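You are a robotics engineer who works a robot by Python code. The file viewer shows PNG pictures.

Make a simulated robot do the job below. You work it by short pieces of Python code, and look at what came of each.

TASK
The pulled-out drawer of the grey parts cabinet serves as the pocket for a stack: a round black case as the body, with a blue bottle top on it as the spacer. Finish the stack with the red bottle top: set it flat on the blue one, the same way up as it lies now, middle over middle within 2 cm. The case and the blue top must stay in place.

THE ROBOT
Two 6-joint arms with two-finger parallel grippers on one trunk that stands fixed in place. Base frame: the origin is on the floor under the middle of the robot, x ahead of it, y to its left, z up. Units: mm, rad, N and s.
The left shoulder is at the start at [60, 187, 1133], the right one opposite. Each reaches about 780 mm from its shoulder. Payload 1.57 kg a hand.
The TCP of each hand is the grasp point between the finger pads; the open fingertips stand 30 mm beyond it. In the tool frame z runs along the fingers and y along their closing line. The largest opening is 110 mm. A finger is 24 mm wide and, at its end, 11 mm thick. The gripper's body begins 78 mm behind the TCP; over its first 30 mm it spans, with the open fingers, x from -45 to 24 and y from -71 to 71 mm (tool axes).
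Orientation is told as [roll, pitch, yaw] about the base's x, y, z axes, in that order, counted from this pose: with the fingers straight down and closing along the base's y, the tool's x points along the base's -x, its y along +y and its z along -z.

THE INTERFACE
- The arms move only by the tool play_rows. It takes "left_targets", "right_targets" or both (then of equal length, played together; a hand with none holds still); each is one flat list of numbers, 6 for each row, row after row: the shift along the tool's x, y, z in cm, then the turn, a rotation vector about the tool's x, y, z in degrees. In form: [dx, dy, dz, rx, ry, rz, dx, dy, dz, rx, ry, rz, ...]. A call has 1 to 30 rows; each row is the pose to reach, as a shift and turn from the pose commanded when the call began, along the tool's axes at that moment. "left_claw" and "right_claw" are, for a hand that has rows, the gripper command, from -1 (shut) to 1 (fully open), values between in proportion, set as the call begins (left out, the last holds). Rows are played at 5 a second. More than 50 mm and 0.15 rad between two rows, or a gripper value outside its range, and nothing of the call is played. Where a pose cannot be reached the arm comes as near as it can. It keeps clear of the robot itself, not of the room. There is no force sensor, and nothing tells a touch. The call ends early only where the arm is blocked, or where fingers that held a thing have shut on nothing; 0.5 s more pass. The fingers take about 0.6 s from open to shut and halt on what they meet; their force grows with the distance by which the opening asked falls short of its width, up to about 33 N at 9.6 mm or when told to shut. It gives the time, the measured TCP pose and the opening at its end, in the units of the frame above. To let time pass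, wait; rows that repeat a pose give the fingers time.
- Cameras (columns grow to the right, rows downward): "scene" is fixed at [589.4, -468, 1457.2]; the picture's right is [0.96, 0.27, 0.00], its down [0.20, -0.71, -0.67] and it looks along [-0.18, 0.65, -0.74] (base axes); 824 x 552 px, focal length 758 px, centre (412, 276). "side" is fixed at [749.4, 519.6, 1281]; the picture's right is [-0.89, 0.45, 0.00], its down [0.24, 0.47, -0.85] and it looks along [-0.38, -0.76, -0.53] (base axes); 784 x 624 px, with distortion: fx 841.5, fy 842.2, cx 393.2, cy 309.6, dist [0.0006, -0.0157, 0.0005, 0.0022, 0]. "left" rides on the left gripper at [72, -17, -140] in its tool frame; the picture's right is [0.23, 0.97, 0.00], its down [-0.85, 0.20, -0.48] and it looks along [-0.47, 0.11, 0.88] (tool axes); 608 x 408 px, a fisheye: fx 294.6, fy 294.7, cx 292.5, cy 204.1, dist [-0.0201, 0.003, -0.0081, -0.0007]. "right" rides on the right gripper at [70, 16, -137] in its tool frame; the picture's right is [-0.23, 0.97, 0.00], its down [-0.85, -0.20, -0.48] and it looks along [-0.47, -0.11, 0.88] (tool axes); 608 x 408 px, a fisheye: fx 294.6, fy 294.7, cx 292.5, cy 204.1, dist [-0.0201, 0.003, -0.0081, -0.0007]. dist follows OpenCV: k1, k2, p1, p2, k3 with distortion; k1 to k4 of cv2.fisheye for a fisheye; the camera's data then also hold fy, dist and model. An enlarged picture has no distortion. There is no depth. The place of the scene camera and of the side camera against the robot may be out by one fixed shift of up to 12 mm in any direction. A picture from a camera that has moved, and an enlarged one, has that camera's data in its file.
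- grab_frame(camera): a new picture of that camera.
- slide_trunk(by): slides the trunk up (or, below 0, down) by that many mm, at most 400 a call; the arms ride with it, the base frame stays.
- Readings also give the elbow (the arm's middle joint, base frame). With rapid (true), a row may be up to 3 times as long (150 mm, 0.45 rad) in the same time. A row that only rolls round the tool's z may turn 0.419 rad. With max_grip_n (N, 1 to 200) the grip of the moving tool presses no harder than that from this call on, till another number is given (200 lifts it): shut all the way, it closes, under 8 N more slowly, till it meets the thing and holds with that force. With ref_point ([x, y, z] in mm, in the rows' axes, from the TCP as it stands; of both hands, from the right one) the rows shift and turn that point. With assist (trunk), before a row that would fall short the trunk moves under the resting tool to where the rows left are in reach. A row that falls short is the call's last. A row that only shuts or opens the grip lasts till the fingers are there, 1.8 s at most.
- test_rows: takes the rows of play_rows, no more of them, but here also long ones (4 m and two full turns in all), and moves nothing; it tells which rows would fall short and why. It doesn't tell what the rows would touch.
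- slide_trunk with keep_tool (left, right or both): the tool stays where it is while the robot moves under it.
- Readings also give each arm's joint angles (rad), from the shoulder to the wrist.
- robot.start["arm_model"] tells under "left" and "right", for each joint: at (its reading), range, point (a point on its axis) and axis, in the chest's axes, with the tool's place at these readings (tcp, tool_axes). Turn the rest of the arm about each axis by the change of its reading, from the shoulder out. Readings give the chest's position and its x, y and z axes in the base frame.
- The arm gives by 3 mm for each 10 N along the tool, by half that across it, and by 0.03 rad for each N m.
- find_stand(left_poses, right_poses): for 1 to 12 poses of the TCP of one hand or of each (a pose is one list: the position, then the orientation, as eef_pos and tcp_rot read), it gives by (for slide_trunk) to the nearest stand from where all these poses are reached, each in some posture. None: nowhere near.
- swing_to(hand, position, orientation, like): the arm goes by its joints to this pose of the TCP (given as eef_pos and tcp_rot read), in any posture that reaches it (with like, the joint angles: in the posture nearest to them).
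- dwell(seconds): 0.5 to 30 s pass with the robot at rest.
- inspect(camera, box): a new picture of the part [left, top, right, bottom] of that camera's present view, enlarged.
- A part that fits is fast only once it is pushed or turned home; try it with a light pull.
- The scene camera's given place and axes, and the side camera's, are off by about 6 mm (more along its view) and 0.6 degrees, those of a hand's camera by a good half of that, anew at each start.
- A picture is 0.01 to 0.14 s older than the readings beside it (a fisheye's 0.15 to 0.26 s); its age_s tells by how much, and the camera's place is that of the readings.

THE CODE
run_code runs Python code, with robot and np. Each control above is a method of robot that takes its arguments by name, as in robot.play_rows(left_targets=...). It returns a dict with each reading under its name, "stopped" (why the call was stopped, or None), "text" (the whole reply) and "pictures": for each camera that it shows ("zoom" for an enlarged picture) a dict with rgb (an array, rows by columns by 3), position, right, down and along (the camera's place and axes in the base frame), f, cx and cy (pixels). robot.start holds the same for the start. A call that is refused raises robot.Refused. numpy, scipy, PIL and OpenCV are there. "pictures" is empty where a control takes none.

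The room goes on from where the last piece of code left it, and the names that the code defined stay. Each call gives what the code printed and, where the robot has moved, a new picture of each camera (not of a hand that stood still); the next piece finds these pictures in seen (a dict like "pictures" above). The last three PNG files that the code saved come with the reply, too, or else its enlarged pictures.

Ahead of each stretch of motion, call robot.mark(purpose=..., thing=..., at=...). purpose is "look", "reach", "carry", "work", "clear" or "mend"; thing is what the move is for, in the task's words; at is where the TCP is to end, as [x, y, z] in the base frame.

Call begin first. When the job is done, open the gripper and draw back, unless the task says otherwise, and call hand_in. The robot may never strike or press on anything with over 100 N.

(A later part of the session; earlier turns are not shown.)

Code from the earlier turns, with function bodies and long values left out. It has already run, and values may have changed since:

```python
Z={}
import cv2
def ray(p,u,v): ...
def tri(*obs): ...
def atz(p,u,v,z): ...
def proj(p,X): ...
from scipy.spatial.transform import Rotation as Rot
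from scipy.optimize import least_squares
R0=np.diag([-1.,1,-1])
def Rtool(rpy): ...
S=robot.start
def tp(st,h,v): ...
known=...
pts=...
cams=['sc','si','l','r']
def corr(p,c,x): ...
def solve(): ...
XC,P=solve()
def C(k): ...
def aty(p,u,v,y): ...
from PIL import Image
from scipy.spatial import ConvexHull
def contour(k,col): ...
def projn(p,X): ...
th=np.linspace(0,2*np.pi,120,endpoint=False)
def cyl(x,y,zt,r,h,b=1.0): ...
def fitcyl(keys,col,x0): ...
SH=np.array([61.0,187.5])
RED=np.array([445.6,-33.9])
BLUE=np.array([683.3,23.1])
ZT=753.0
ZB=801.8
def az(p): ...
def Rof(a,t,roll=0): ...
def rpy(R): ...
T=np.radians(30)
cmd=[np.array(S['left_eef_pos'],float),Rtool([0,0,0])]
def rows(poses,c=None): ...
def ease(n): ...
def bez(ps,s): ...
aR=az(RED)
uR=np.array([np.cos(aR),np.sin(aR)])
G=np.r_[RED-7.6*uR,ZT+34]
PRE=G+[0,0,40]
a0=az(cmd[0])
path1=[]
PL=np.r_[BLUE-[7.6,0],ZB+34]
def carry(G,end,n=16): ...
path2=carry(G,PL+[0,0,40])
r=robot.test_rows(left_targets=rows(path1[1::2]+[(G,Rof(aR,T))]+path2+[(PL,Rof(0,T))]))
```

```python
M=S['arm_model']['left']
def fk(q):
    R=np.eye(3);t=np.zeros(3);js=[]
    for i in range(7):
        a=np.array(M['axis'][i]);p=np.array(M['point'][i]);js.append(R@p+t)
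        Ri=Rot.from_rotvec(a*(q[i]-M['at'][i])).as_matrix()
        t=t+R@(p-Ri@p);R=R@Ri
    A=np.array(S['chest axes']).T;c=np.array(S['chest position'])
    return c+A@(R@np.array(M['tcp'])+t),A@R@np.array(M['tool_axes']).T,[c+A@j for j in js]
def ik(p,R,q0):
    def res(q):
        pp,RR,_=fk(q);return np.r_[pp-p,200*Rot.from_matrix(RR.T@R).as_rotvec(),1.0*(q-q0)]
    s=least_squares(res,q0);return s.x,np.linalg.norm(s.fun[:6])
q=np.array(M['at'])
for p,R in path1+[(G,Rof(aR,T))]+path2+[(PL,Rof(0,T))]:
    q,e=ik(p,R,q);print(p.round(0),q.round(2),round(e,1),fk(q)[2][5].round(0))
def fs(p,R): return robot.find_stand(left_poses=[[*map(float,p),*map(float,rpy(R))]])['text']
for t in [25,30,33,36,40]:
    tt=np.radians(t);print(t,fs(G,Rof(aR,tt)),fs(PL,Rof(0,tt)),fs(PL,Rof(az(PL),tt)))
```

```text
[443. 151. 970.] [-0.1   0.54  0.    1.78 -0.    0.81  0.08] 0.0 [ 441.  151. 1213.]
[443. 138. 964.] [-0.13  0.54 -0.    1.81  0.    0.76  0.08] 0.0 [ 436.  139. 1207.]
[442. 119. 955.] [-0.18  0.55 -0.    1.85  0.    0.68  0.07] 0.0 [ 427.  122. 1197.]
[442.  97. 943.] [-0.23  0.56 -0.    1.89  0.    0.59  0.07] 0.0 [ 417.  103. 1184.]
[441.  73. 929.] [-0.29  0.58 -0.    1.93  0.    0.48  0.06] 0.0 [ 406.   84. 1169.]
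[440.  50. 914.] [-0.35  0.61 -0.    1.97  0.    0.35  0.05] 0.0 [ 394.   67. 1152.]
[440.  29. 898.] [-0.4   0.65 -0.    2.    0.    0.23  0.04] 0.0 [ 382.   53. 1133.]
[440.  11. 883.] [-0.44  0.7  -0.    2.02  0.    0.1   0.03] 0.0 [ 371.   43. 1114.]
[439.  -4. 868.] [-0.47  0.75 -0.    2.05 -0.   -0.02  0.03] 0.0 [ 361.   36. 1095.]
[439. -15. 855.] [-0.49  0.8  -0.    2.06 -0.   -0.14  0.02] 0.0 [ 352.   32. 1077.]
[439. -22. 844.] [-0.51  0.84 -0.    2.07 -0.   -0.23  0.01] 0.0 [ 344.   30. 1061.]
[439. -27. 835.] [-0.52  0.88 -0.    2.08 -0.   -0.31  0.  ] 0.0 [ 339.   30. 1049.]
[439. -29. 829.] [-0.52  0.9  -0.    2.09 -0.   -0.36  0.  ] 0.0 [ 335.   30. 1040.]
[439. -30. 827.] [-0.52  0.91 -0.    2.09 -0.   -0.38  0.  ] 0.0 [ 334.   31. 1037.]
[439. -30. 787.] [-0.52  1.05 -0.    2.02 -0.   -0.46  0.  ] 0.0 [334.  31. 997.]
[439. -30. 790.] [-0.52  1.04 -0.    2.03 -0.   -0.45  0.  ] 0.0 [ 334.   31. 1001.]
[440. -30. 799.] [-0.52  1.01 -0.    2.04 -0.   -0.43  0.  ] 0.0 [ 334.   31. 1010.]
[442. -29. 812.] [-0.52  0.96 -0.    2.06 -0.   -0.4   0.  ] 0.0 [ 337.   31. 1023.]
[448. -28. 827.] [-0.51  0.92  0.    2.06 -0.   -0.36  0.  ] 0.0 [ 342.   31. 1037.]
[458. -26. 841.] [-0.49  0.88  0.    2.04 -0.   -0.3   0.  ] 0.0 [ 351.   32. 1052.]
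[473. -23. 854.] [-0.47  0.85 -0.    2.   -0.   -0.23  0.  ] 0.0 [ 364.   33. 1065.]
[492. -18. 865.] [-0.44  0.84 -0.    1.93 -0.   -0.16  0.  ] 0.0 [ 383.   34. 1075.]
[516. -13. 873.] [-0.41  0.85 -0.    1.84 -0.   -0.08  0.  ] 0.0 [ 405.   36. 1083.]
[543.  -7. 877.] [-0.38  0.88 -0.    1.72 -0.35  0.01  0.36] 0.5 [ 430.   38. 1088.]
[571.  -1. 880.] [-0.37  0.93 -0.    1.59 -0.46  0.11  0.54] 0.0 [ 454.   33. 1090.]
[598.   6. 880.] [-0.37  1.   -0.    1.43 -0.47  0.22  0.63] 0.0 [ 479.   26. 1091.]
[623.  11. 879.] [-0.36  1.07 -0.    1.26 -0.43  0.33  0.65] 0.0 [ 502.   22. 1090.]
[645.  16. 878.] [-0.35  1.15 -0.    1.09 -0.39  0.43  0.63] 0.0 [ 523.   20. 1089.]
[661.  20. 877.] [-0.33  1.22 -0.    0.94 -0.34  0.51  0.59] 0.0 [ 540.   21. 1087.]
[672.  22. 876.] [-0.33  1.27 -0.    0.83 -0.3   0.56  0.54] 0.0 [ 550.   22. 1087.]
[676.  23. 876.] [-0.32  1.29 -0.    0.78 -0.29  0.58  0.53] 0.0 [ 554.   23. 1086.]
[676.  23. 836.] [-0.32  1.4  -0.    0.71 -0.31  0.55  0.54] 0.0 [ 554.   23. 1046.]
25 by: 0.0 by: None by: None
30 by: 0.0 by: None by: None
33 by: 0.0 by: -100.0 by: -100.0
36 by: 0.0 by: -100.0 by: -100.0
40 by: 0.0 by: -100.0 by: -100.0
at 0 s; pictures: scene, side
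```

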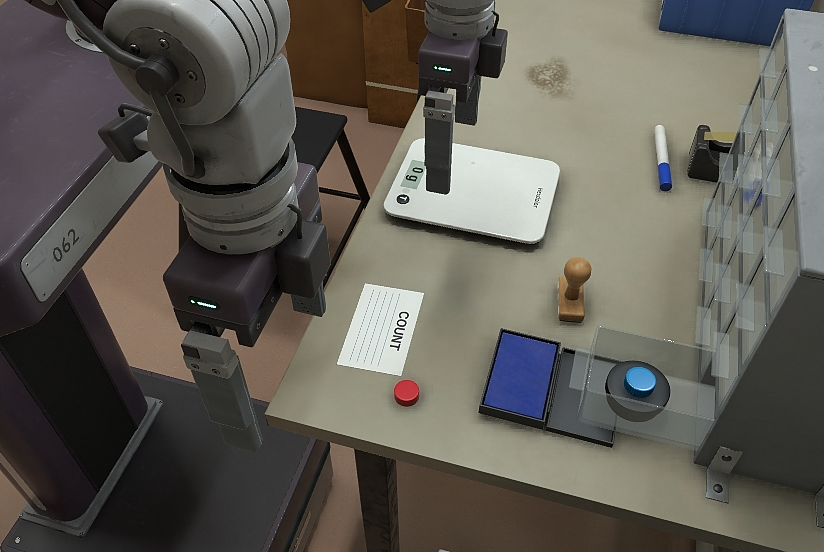

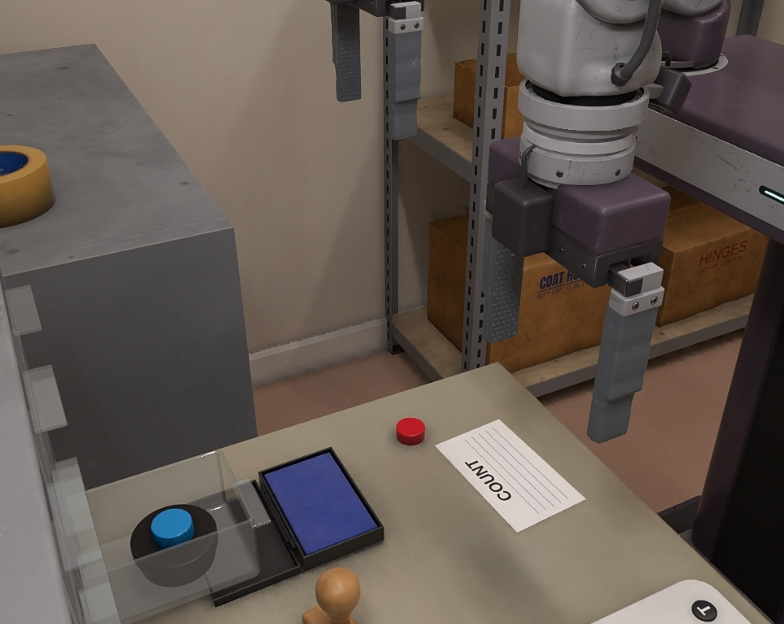

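```python
T=np.radians(33)
G=np.r_[RED-9.3*uR,ZT+33.7];PRE=G+[0,0,30]
path1=[]
for s in ease(13):
    p=bez([cmd[0],PRE+[0,20,70],PRE],s);path1.append((p,Rof(az(p),T*s,-a0*(1-s))))
PL=np.r_[BLUE-[9.3,0],ZB+33.7]
print(robot.test_rows(left_targets=rows(path1[1::2]+[(G,Rof(aR,T))]+carry(G,PL+[0,0,35])+[(PL,Rof(0,T))]))['text'])
def play(path,**kw):
    global cmd,last
    last=robot.play_rows(left_targets=rows(path),**kw)
    cmd=[np.array(path[-1][0]),path[-1][1]]
    print(last['text']);print('cmd',cmd[0].round(1),rpy(cmd[1]).round(3),'stopped',last['stopped'])
    return last
robot.mark(purpose='reach',thing='red bottle top',at=[float(v) for v in G])
play(path1,left_claw=0.0)
def zoom(key,cam,X,w):
    u,v=proj(corr(robot.grab_frame(camera=cam)['pictures'][cam],key.split('_')[0],XC),X)
    h=w*{'scene':.67,'side':.8,'left':1}[cam]
    Z[key]=robot.inspect(camera=cam,box=[int(u-w/2),int(v-h/2),int(u+w/2),int(v+h/2)])['pictures']['zoom']
zoom('sc_pre','scene',[*RED,780],140);zoom('si_pre','side',[*RED,780],140);zoom('l_pre','left',[*RED,780],150)
S_pre=last
```

```text
every row is in reach
t: 3.6
left_eef_pos: [435.0, -27.3, 819.3]
left_tcp_rot: [-0.003, -0.576, -0.525]
left_width: 54.8
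left_joint angles: [-0.517, 0.949, 0.0, 2.135, -0.014, -0.52, 0.003]
left_elbow: [278.1, 62.7, 1270.0]
right_eef_pos: [400.8, -201.7, 1039.2]
right_tcp_rot: [-0.002, 0.003, -0.001]
right_width: 110.2
right_joint angles: [0.038, 0.291, 0.0, 1.878, 0.0, 0.974, -0.038]
right_elbow: [172.6, -192.5, 1396.7]
left joints allow a turn about the tool's z of: [2.967, -2.967]
trunk travel left (down, up): [-661.0, 329.0]
chest position: [2.5, 0.0, 1132.7]
chest axes: [[1.0, 0.0, -0.0013], [0.0, 1.0, 0.0006], [0.0013, -0.0006, 1.0]]
cmd [437.5 -29.3 816.7] [ 0.    -0.576 -0.522] stopped None
at 4 s; pictures: scene, left, side, 043_zoom.png, 045_zoom.png, 047_zoom.png
```

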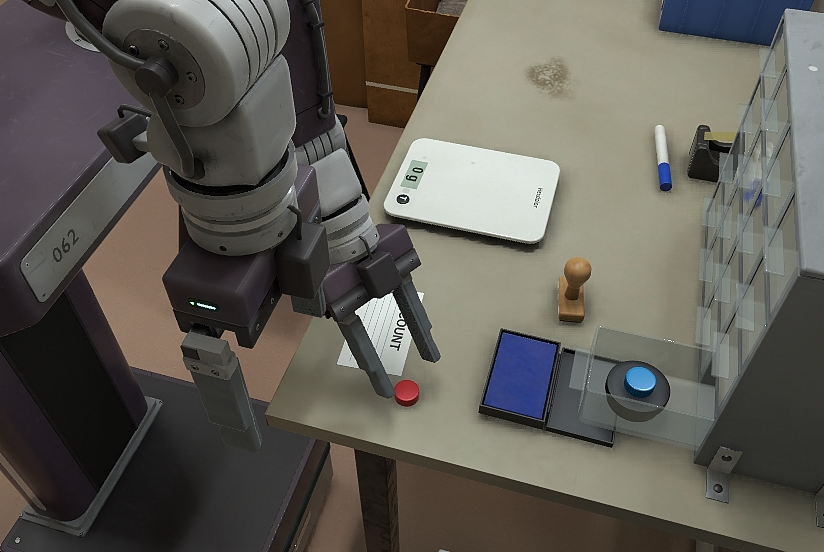

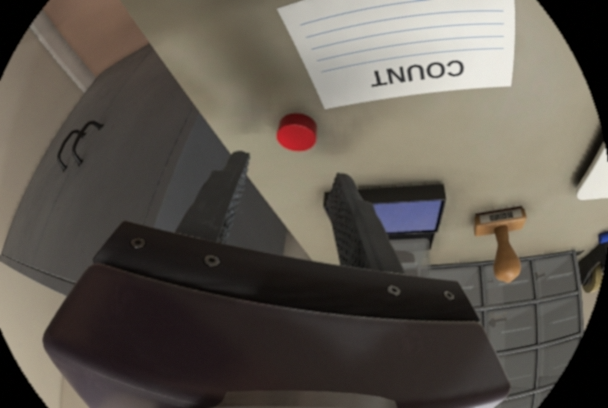

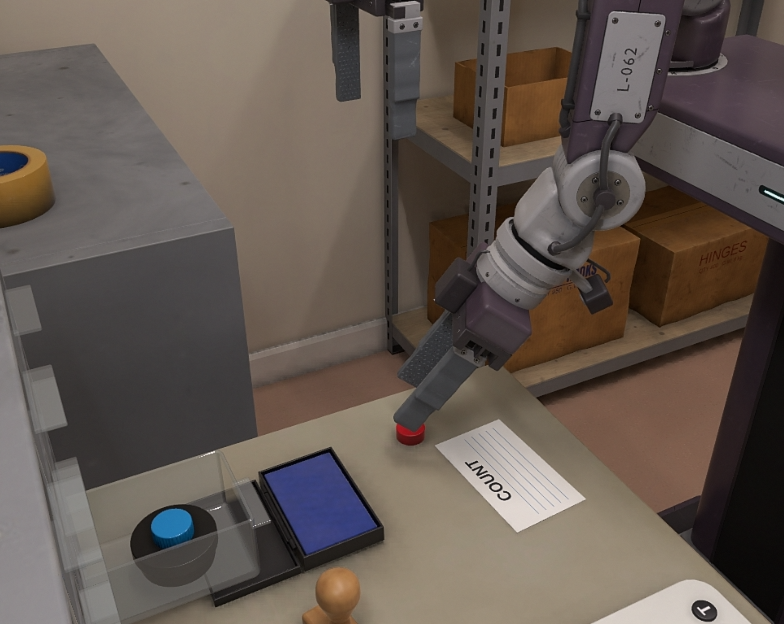

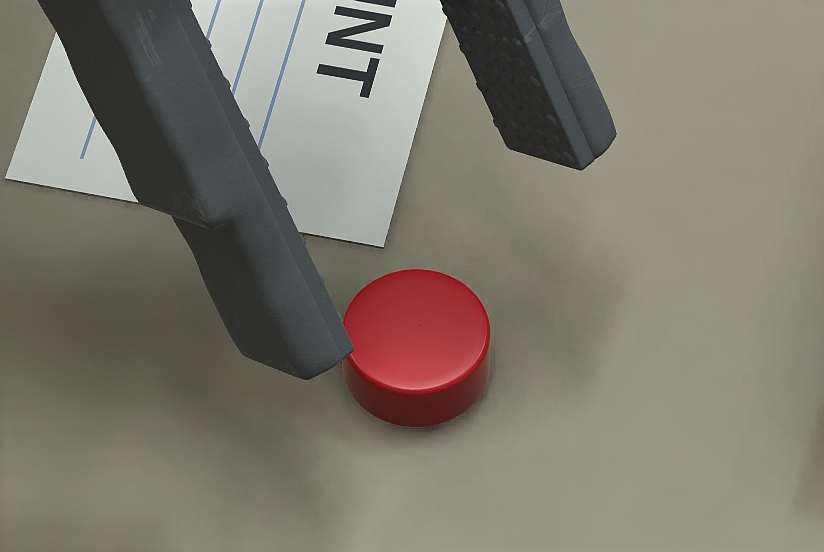

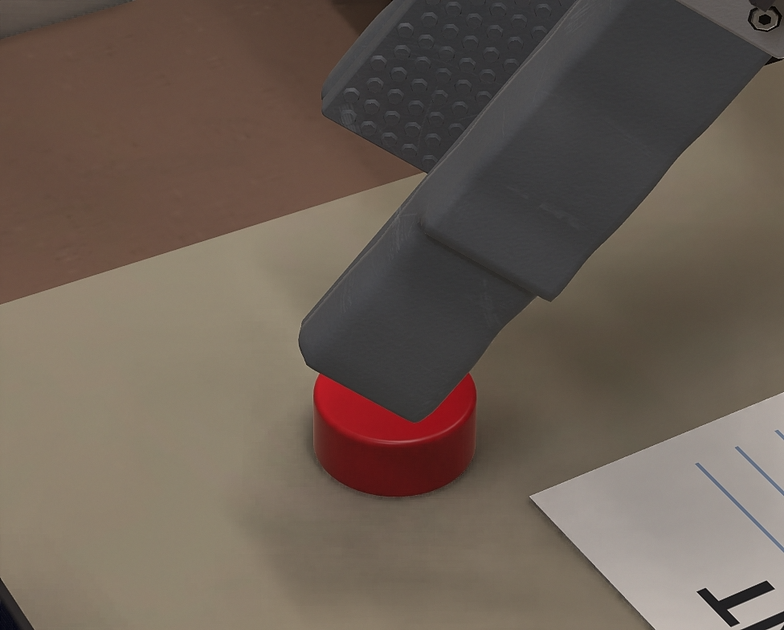

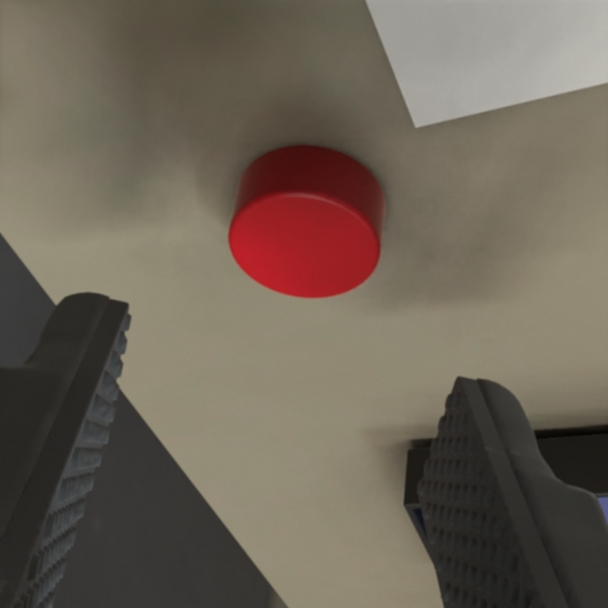

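```python
w=27.4
def fit_hand(obs,st):
    R=Rtool(st['left_tcp_rot'])
    def res(x):
        r=[]
        for k,uv,v in obs:
            o,d=ray(C(k),*uv);X=x[:3]+R@(np.array(v,float)*[x[3]/12,1,1]);r.extend(np.cross(X-o,d))
        return np.r_[r,(x[3]-12)*.3]
    s=least_squares(res,np.r_[st['left_eef_pos'],12]);return s.x.round(1),np.abs(s.fun).max().round(2)
print(tri((C('sc_pre'),354,350),(C('si_pre'),323,114)),tp(last,'left',[-12,-w,30]).round(1))
print(fit_hand([('sc_pre',(508,148),(12,w,30)),('sc_pre',(583,170),(-12,w,30)),('sc_pre',(354,350),(-12,-w,30)),('si_pre',(323,114),(-12,-w,30))],last))
for p in (Z['l_pre'],C('l_pre')):
    print(proj(p,tp(last,'left',[12,-w,30])),proj(p,tp(last,'left',[12,w,30])),proj(p,[*RED,764.8]),proj(p,P['c1']),p['f'],p['position'])
print(fitcyl(['sc_red','si_red','l_pre'],'red',[*P['red'],15,12]))
print(fitcyl(['sc_red'],'red',[*P['red'],14,12]),fitcyl(['si_red'],'red',[*P['red'],14,12]))
print(fk(last['left_joint angles'])[0],fk(S['left_joint angles'])[0])
print(robot.grab_frame(camera='left')['text'])
```

```text
(array([443.7, -64.7, 801.5]), [0.0, 0.0]) [444.  -64.3 800.7]
(array([435.8, -27.7, 821. ,  11. ]), np.float64(0.49))
[148.16747084 287.96803848] [476.12352011 361.04605548] [320.53140801 243.54296308] [437.55446785 119.57842212] 1093.3 [309.6  24.8 897.6]
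[142.64404341 301.15554156] [468.17966286 372.49249102] [314.00858741 255.68424688] [429.3006264  133.29562843] 1093.3 [308.04281339  26.26406827 896.99385026]
(array([445.4, -34.5, 764.6,  13.5,  12.4]), np.float64(4.08))
(array([ -40277.6,  134423.9, -211343.8,    4110.6,    3654.3]), np.float64(2.09)) (array([-5023162.7, -9359350.2, -8837341.3,   231313.4,   202944.1]), np.float64(0.78))
[435.79056816 -27.65043241 819.35577605] [442.67652278 156.80609392 974.15091043]
taken
at 4 s; pictures: none, as the robot has not moved
```

```python
OFF=cmd[0]-np.array([435.8,-27.7,821.0])
Gm=np.r_[G[:2],786.5];Gc=Gm+OFF
p0=cmd[0].copy()
play([(p0+(Gc-p0)*s,cmd[1]) for s in ease(4)])
play([(cmd[0],cmd[1])],left_claw=-1,max_grip_n=15)
S_g=last
zoom('sc_g','scene',[*RED,770],140);zoom('si_g','side',[*RED,770],140);zoom('l_g','left',[*RED,762],150)
```

```text
t: 4.8
left_eef_pos: [437.3, -29.4, 784.6]
left_tcp_rot: [-0.003, -0.576, -0.525]
left_width: 54.8
left_joint angles: [-0.52, 1.073, 0.0, 2.065, -0.007, -0.572, 0.002]
left_elbow: [293.1, 55.6, 1242.8]
right_eef_pos: [400.8, -201.7, 1039.2]
right_tcp_rot: [-0.002, 0.003, -0.001]
right_width: 110.2
right_joint angles: [0.038, 0.29, 0.0, 1.878, 0.0, 0.974, -0.038]
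right_elbow: [172.6, -192.5, 1396.7]
left joints allow a turn about the tool's z of: [2.967, -2.967]
trunk travel left (down, up): [-661.0, 329.0]
chest position: [2.6, 0.0, 1132.7]
chest axes: [[1.0, 0.0, -0.0013], [0.0, 1.0, 0.0006], [0.0013, -0.0006, 1.0]]
cmd [439.3 -30.8 782.2] [ 0.    -0.576 -0.522] stopped None
t: 6.7
left_eef_pos: [436.8, -30.8, 784.3]
left_tcp_rot: [0.002, -0.573, -0.531]
left_width: 27.3
left_joint angles: [-0.524, 1.073, 0.0, 2.059, 0.002, -0.565, -0.005]
left_elbow: [293.7, 54.6, 1238.7]
right_eef_pos: [400.7, -201.7, 1039.3]
right_tcp_rot: [-0.002, 0.003, -0.001]
right_width: 110.2
right_joint angles: [0.038, 0.291, 0.0, 1.878, 0.0, 0.974, -0.038]
right_elbow: [172.6, -192.5, 1396.7]
left joints allow a turn about the tool's z of: [2.967, -2.967]
trunk travel left (down, up): [-661.0, 329.0]
chest position: [2.4, 0.0, 1132.7]
chest axes: [[1.0, 0.0, -0.0011], [0.0, 1.0, 0.0006], [0.0011, -0.0006, 1.0]]
cmd [439.3 -30.8 782.2] [ 0.    -0.576 -0.522] stopped None
at 7 s; pictures: scene, left, side, 053_zoom.png, 055_zoom.png, 057_zoom.png
```

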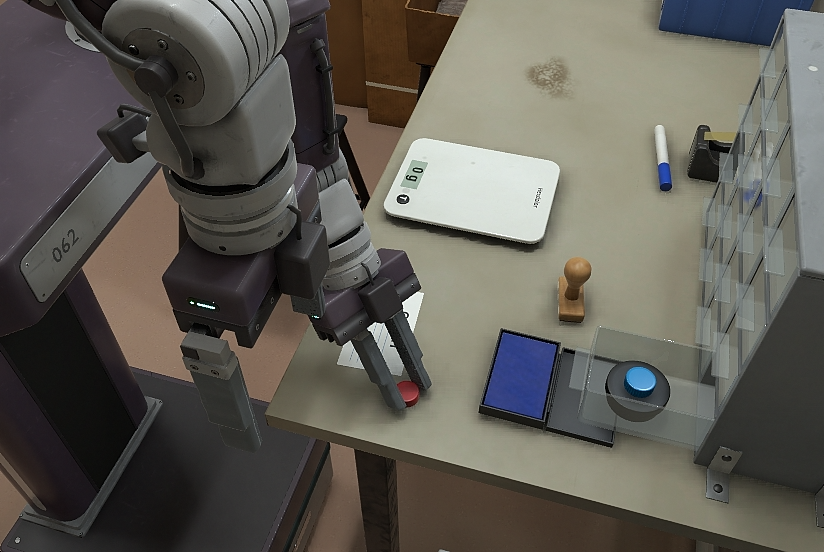

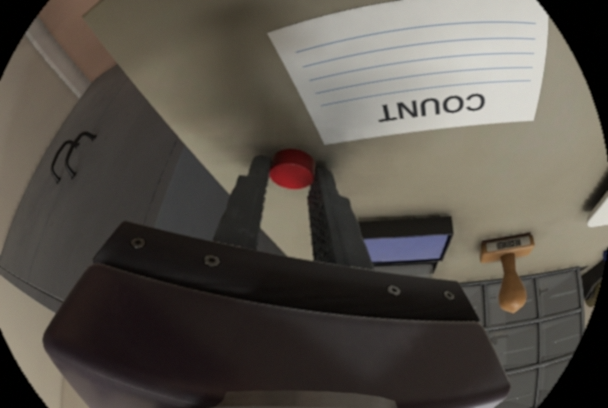

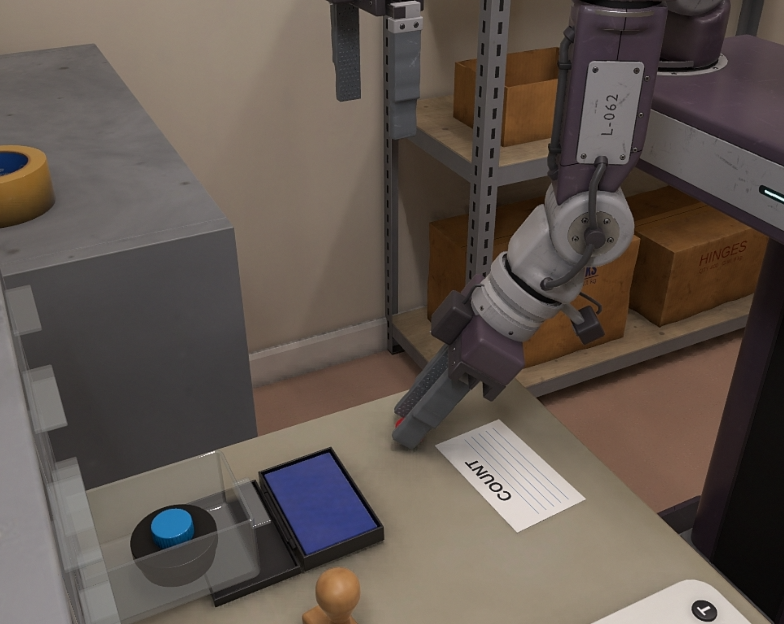

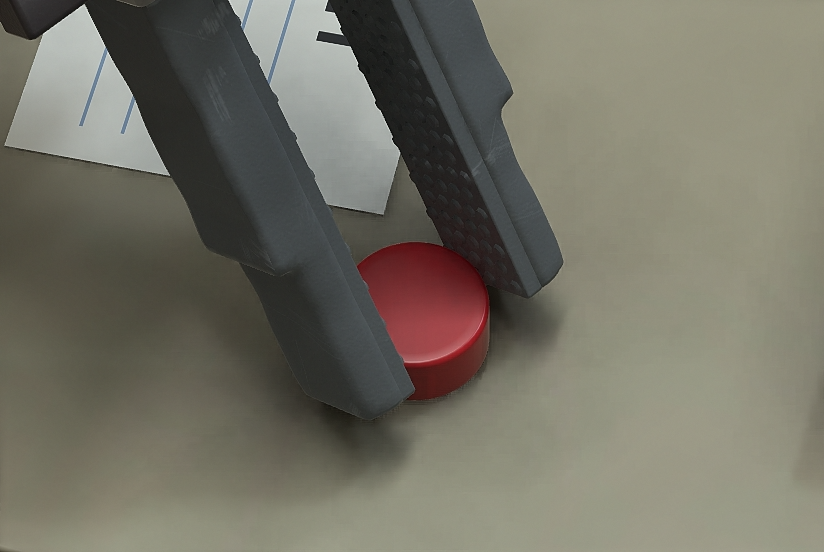

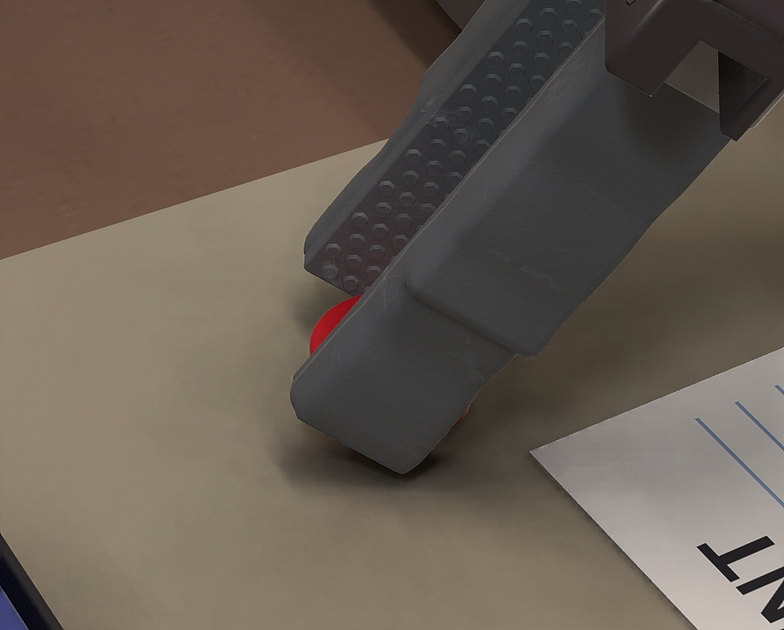

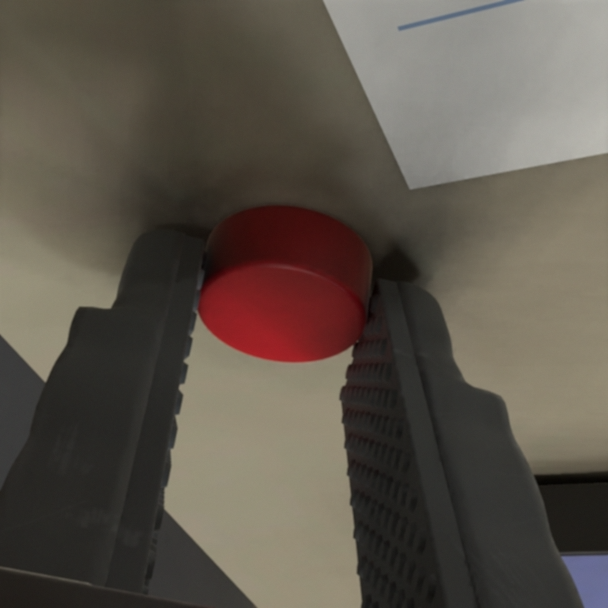

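```python
aP=np.radians(-5);uP=np.array([np.cos(aP),np.sin(aP)])
PLm=np.r_[BLUE-9.3*uP,ZB+33.7]
END=PLm+OFF+[0,0,32]
p0=cmd[0].copy();path2=[]
for s in ease(15):
    p=bez([p0,p0+[0,0,100],END+[-100,-22,28],END],s);w=np.clip((s-.68)/.32,0,1)
    path2.append((p,Rof(az(p)*(1-w)+aP*w,T)))
q=np.array(last['left_joint angles'])
for p,R in path2:
    q,e=ik(p,R,q);print(p.round(0),q.round(2),round(e,1),'cap bottom',round(p[2]-OFF[2]-33.7))
t=robot.test_rows(left_targets=rows(path2+[(PLm+OFF,Rof(aP,T))]))['text'];print(t)
assert t.startswith('every')
robot.mark(purpose='carry',thing='red bottle top',at=[float(v) for v in PLm])
play(path2)
S_h=last
zoom('sc_h','scene',[*BLUE,820],170);zoom('si_h','side',[*BLUE,820],190);zoom('l_h','left',[*BLUE,820],170)
```

```text
[439. -31. 786.] [-0.52  1.07 -0.    2.05 -0.   -0.56  0.  ] 0.0 cap bottom 757
[440. -31. 796.] [-0.52  1.03 -0.    2.07 -0.   -0.54  0.  ] 0.0 cap bottom 767
[444. -30. 811.] [-0.52  0.99 -0.    2.09 -0.   -0.51  0.  ] 0.0 cap bottom 781
[451. -28. 827.] [-0.5   0.93 -0.    2.09 -0.   -0.45  0.  ] 0.0 cap bottom 797
[464. -25. 843.] [-0.49  0.89 -0.    2.06 -0.   -0.39  0.  ] 0.0 cap bottom 813
[482. -21. 856.] [-0.46  0.86 -0.    2.01 -0.   -0.31  0.  ] 0.0 cap bottom 827
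[506. -16. 867.] [-0.43  0.86 -0.    1.93 -0.   -0.22  0.  ] 0.0 cap bottom 837
[534.  -9. 874.] [-0.39  0.88 -0.    1.81 -0.   -0.13  0.  ] 0.0 cap bottom 844
[564.  -3. 877.] [-0.36  0.92 -0.    1.68 -0.   -0.04  0.  ] 0.0 cap bottom 847
[594.   4. 877.] [-0.35  0.98 -0.    1.53 -0.52  0.07  0.57] 0.1 cap bottom 847
[621.  10. 874.] [-0.34  1.05 -0.    1.37 -0.44  0.16  0.54] 0.0 cap bottom 845
[644.  15. 871.] [-0.32  1.13 -0.    1.21 -0.38  0.25  0.52] 0.0 cap bottom 841
[661.  19. 867.] [-0.32  1.2  -0.    1.07 -0.34  0.33  0.49] 0.0 cap bottom 838
[672.  22. 864.] [-0.31  1.25 -0.    0.96 -0.32  0.38  0.48] 0.0 cap bottom 835
[676.  22. 863.] [-0.31  1.27 -0.    0.92 -0.31  0.4   0.47] 0.0 cap bottom 834
left hand would fall short: row 10, 11, 12, 13, 14, 15, 16 (row 10: the arm can't take that pose from this posture; short by 19.0 mm and 0.052 rad; another posture of the arm reaches the last pose; with assist the robot looks for a place from which the rows are in reach)
Traceback (most recent call last):
  File "code13", line 12, in <module>
    assert t.startswith('every')
           ~~~~~~~~~~~~^^^^^^^^^
AssertionError
at 7 s; pictures: scene, side
```

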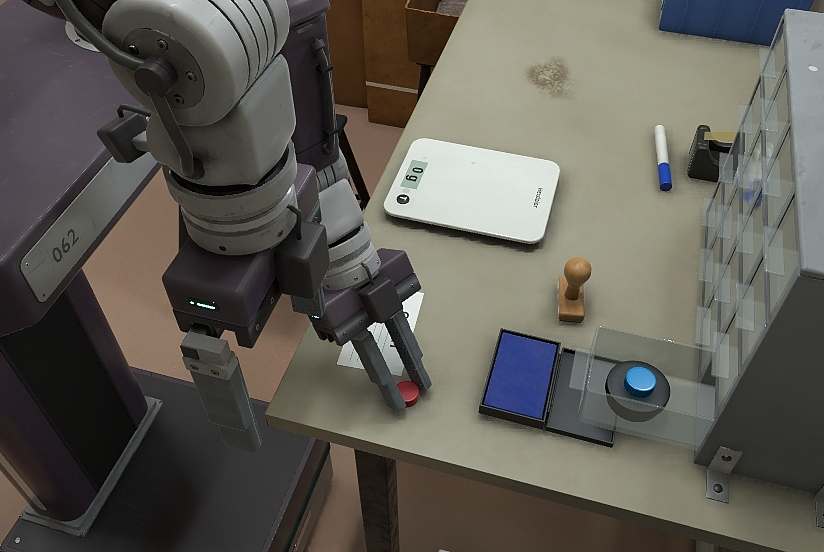

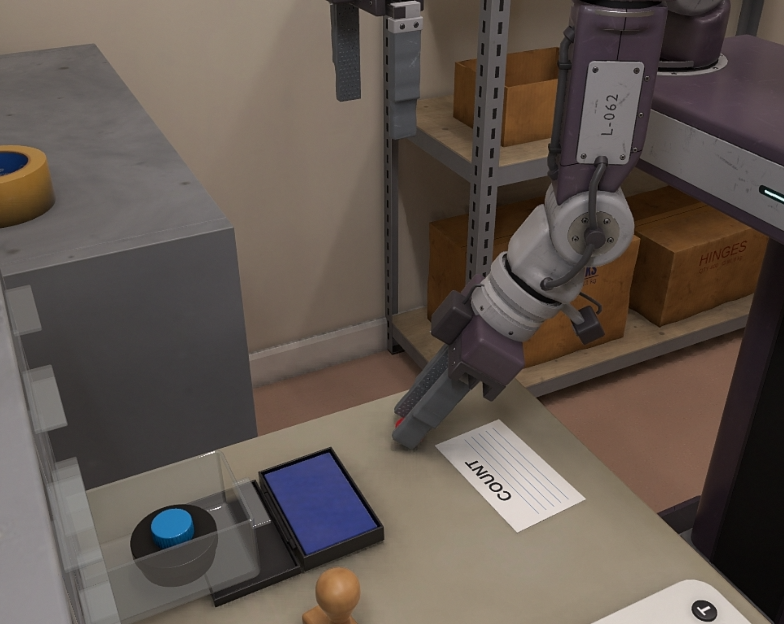

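```python
def mk(aPd,s0,n=16):
    aP=np.radians(aPd);uP=np.array([np.cos(aP),np.sin(aP)])
    PLm=np.r_[BLUE-9.3*uP,ZB+33.7];END=PLm+OFF+[0,0,32];p0=cmd[0].copy();path=[]
    for s in ease(n):
        p=bez([p0,p0+[0,0,100],END+[-100,-22,28],END],s);w=np.clip((s-s0)/(1-s0),0,1)**2
        path.append((p,Rof(az(p)*(1-w)+aP*w,T)))
    return aP,PLm,path
for aPd,s0 in [(-15,.8),(-10,.75),(-7,.75)]:
    aP,PLm,path2=mk(aPd,s0)
    print(aPd,robot.test_rows(left_targets=rows(path2+[(PLm+OFF,Rof(aP,T))]))['text'])
    q=np.array(last['left_joint angles']);o=[]
    for p,R in path2:
        q,e=ik(p,R,q);o.append(q[4:6].round(2).tolist())
    print(o[7:])
```

```text
-15 every row is in reach
[[-0.0, -0.17], [-0.0, -0.09], [-0.0, -0.0], [0.0, 0.08], [-0.01, 0.16], [-0.02, 0.24], [-0.01, 0.3], [-0.0, 0.34], [0.0, 0.36]]
-10 every row is in reach
[[-0.0, -0.17], [-0.0, -0.09], [-0.0, -0.0], [-0.01, 0.08], [-0.08, 0.16], [-0.13, 0.24], [-0.15, 0.31], [-0.16, 0.35], [-0.16, 0.37]]
-7 every row is in reach
[[-0.0, -0.17], [-0.0, -0.09], [-0.0, -0.0], [-0.01, 0.08], [-0.11, 0.16], [-0.19, 0.24], [-0.23, 0.31], [-0.25, 0.37], [-0.25, 0.39]]
at 7 s; pictures: scene, side
```

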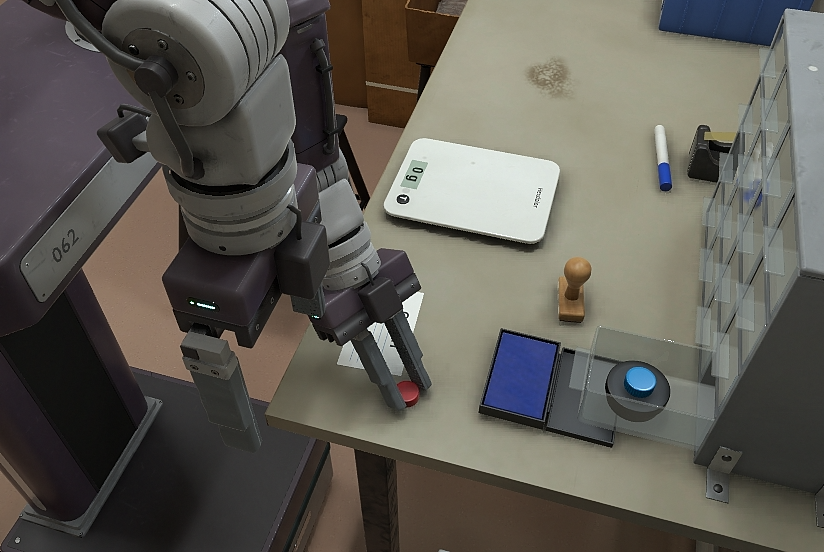

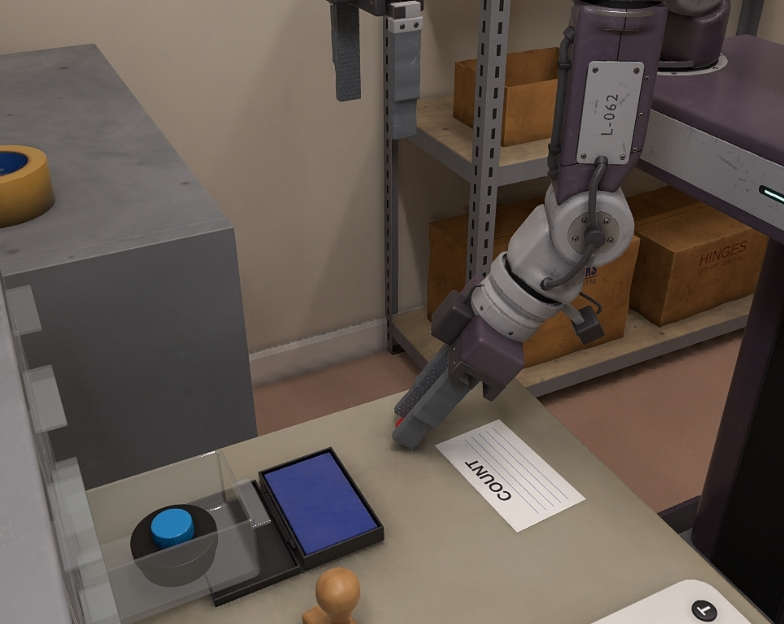

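```python
aP,PLm,path2=mk(-10,.75)
robot.mark(purpose='carry',thing='red bottle top',at=[float(v) for v in PLm])
play(path2)
S_h=last
zoom('sc_h','scene',[*BLUE,820],170);zoom('si_h','side',[*BLUE,820],190);zoom('l_h','left',[*BLUE,820],170)
```

```text
t: 10.4
left_eef_pos: [674.7, 23.2, 865.6]
left_tcp_rot: [0.005, -0.579, -0.174]
left_width: 27.2
left_joint angles: [-0.286, 1.239, 0.0, 0.974, -0.192, 0.358, 0.274]
left_elbow: [328.5, 109.9, 1195.5]
right_eef_pos: [400.7, -201.6, 1039.3]
right_tcp_rot: [-0.002, 0.003, -0.001]
right_width: 110.2
right_joint angles: [0.038, 0.288, 0.0, 1.881, 0.0, 0.972, -0.038]
right_elbow: [173.3, -192.9, 1397.8]
left joints allow a turn about the tool's z of: [3.142, -2.793]
trunk travel left (down, up): [-661.0, 329.0]
chest position: [2.1, 0.1, 1131.8]
chest axes: [[1.0, 0.0, -0.0018], [0.0, 1.0, 0.0005], [0.0018, -0.0005, 1.0]]
cmd [675.9  23.2 863.2] [ 0.    -0.576 -0.175] stopped None
at 10 s; pictures: scene, left, side, 067_zoom.png, 069_zoom.png, 071_zoom.png
```

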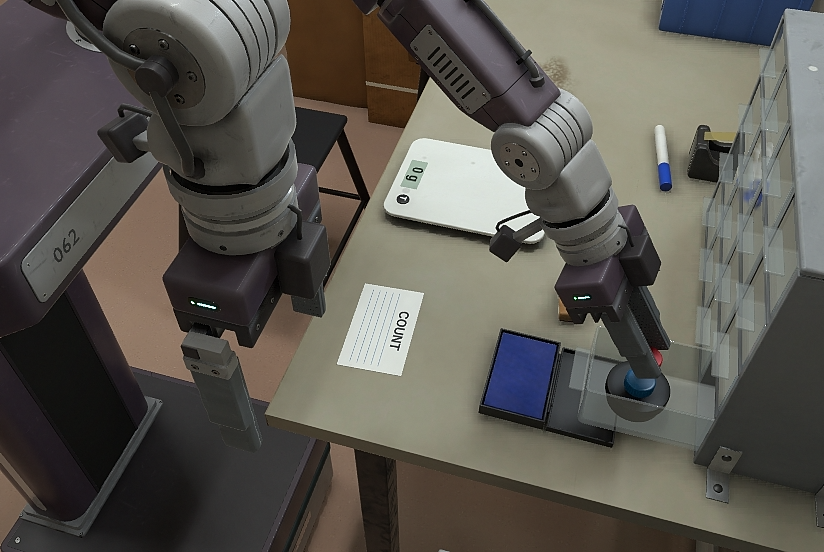

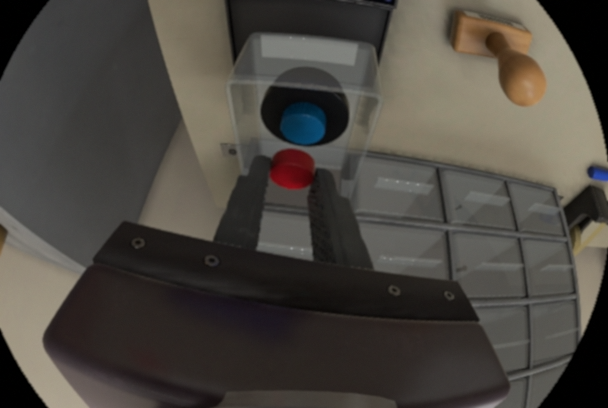

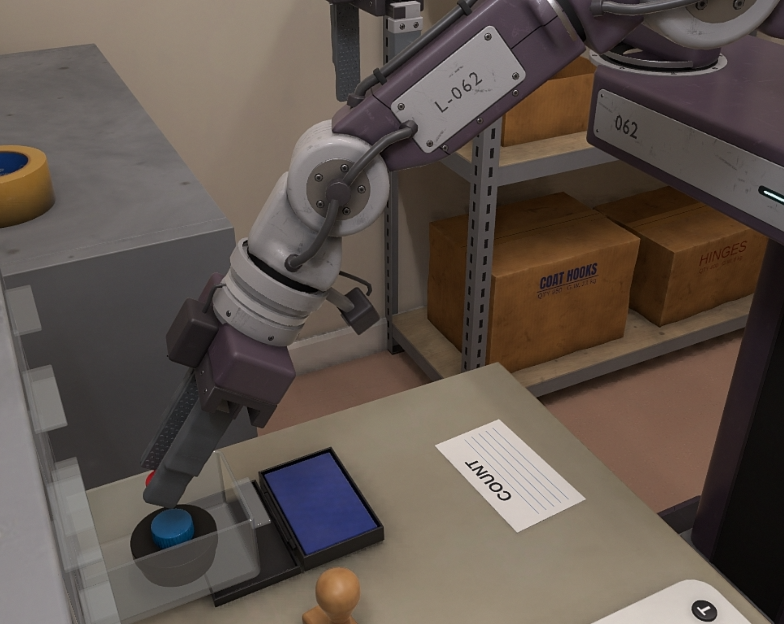

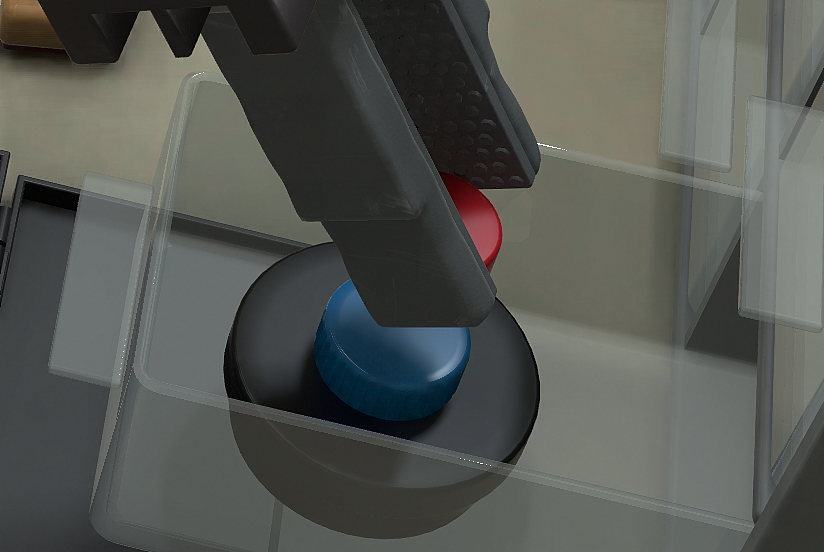

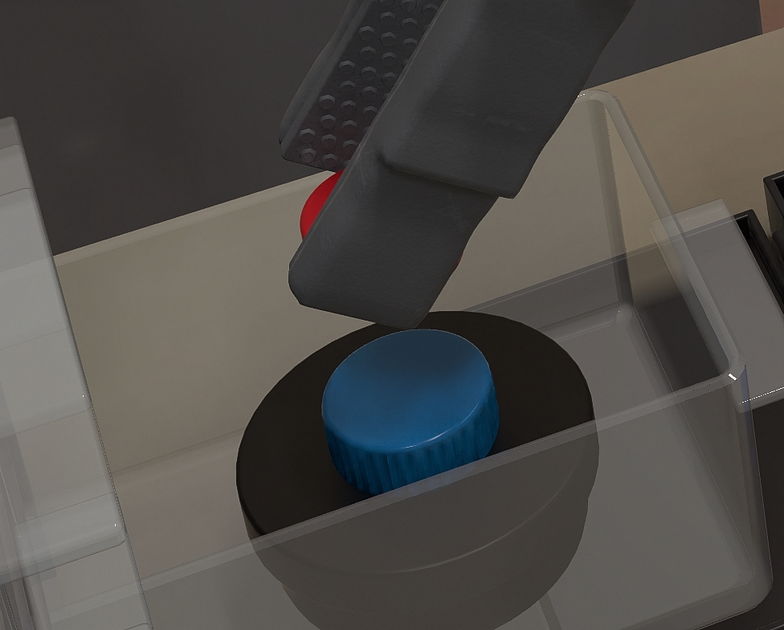

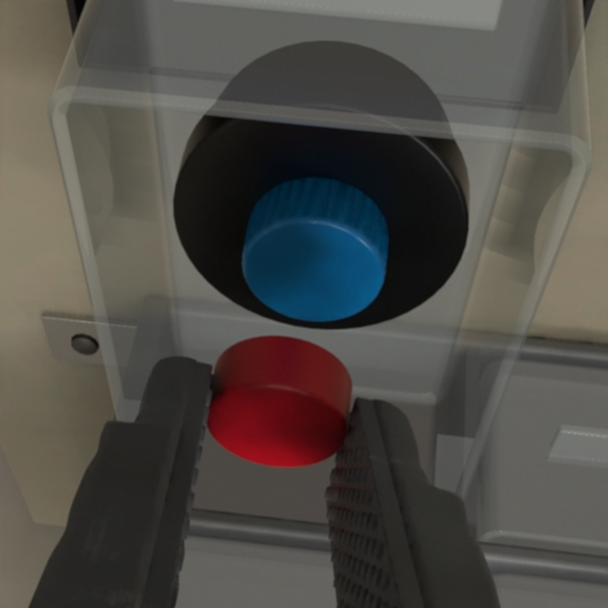

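```python
w=13.7
hg=fit_hand([('sc_g',(528,298),(-12,w,30)),('sc_g',(415,391),(-12,-w,30)),('si_g',(305,267),(-12,-w,30))],S_g)
hh=fit_hand([('sc_h',(529,188),(-12,w,30)),('sc_h',(497,294),(-12,-w,30)),('si_h',(282,158),(-12,-w,30))],S_h)
print(hg,hh)
v=Rtool(S_g['left_tcp_rot']).T@(np.r_[RED,752.7]-hg[0][:3])
bot=hh[0][:3]+Rtool(S_h['left_tcp_rot'])@v;print('red bottom now',bot)
from PIL import ImageDraw
ims=[]
for k in ['sc_h','si_h','l_h']:
    im=Image.fromarray(Z[k]['rgb']);d=ImageDraw.Draw(im)
    for c,r,col in [(bot,13.7,'yellow'),(bot+[0,0,11.5],13.7,'yellow'),(np.r_[BLUE,801.0],15.6,'lime')]:
        X=c+np.c_[r*np.cos(th),r*np.sin(th),0*th]
        for u,vv in projn(C(k),X): d.point((u,vv),fill=col)
    im.save(k+'.png')
```

```text
(array([436.3, -30.2, 787.1,  12. ]), np.float64(0.52)) (array([670.9,  21.1, 866. ,  12. ]), np.float64(0.68))
red bottom now [681.1250151   20.94930411 831.66392048]
at 10 s; pictures: sc_h.png, si_h.png, l_h.png
```

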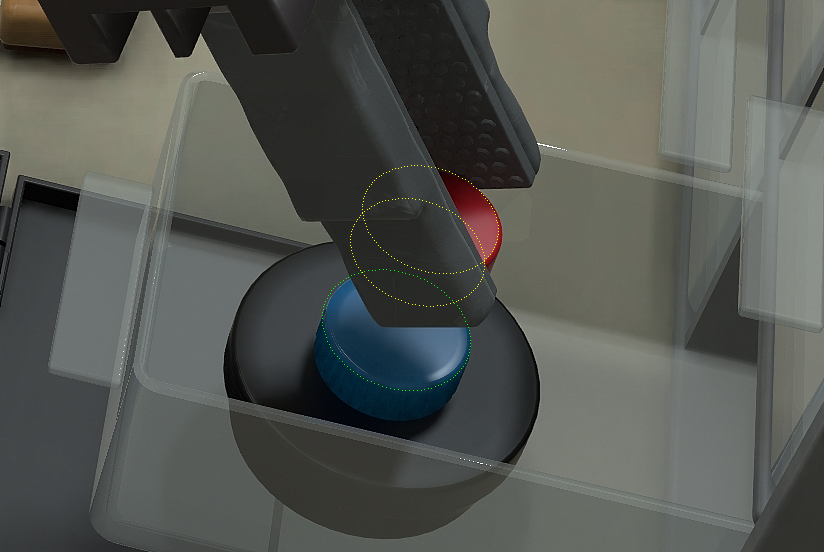

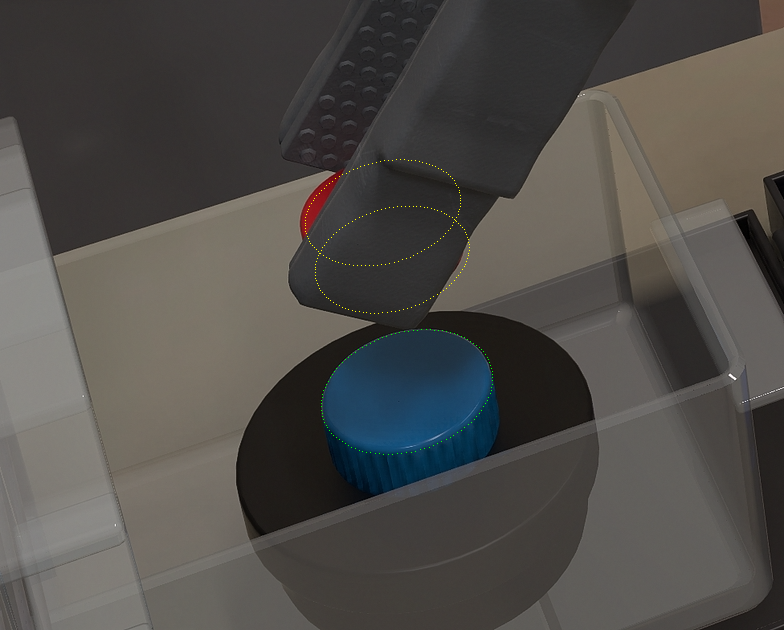

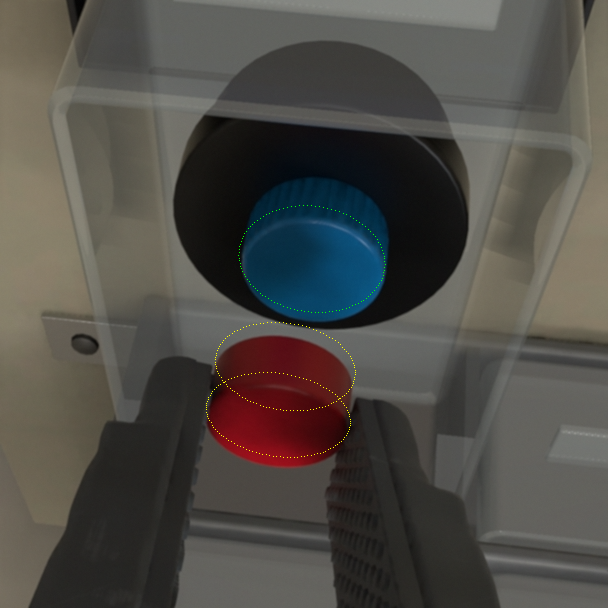

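```python
p0=cmd[0].copy();D=np.array([1.8,2.3,-30.2])
robot.mark(purpose='carry',thing='red bottle top',at=[float(v) for v in np.array(last['left_eef_pos'])+D])
play([(p0+D*[min(1,1.5*s),min(1,1.5*s),s],cmd[1]) for s in [.15,.45,.72,.89,.97,1]])
S_p=last
zoom('sc_p','scene',[*BLUE,810],150);zoom('si_p','side',[*BLUE,810],170);zoom('l_p','left',[*BLUE,805],150)
```

```text
t: 11.7
left_eef_pos: [675.4, 27.2, 835.2]
left_tcp_rot: [0.005, -0.578, -0.175]
left_width: 27.2
left_joint angles: [-0.278, 1.323, 0.0, 0.923, -0.194, 0.325, 0.272]
left_elbow: [333.9, 110.3, 1170.9]
right_eef_pos: [400.8, -201.6, 1039.3]
right_tcp_rot: [-0.002, 0.003, -0.001]
right_width: 110.2
right_joint angles: [0.038, 0.288, 0.0, 1.881, 0.0, 0.972, -0.038]
right_elbow: [173.3, -192.9, 1397.8]
left joints allow a turn about the tool's z of: [3.142, -2.793]
trunk travel left (down, up): [-661.0, 329.0]
chest position: [2.1, 0.1, 1131.8]
chest axes: [[1.0, 0.0, -0.0018], [0.0, 1.0, 0.0005], [0.0018, -0.0005, 1.0]]
cmd [677.7  25.5 833. ] [ 0.    -0.576 -0.175] stopped None
at 12 s; pictures: scene, left, side, 075_zoom.png, 077_zoom.png, 079_zoom.png
```

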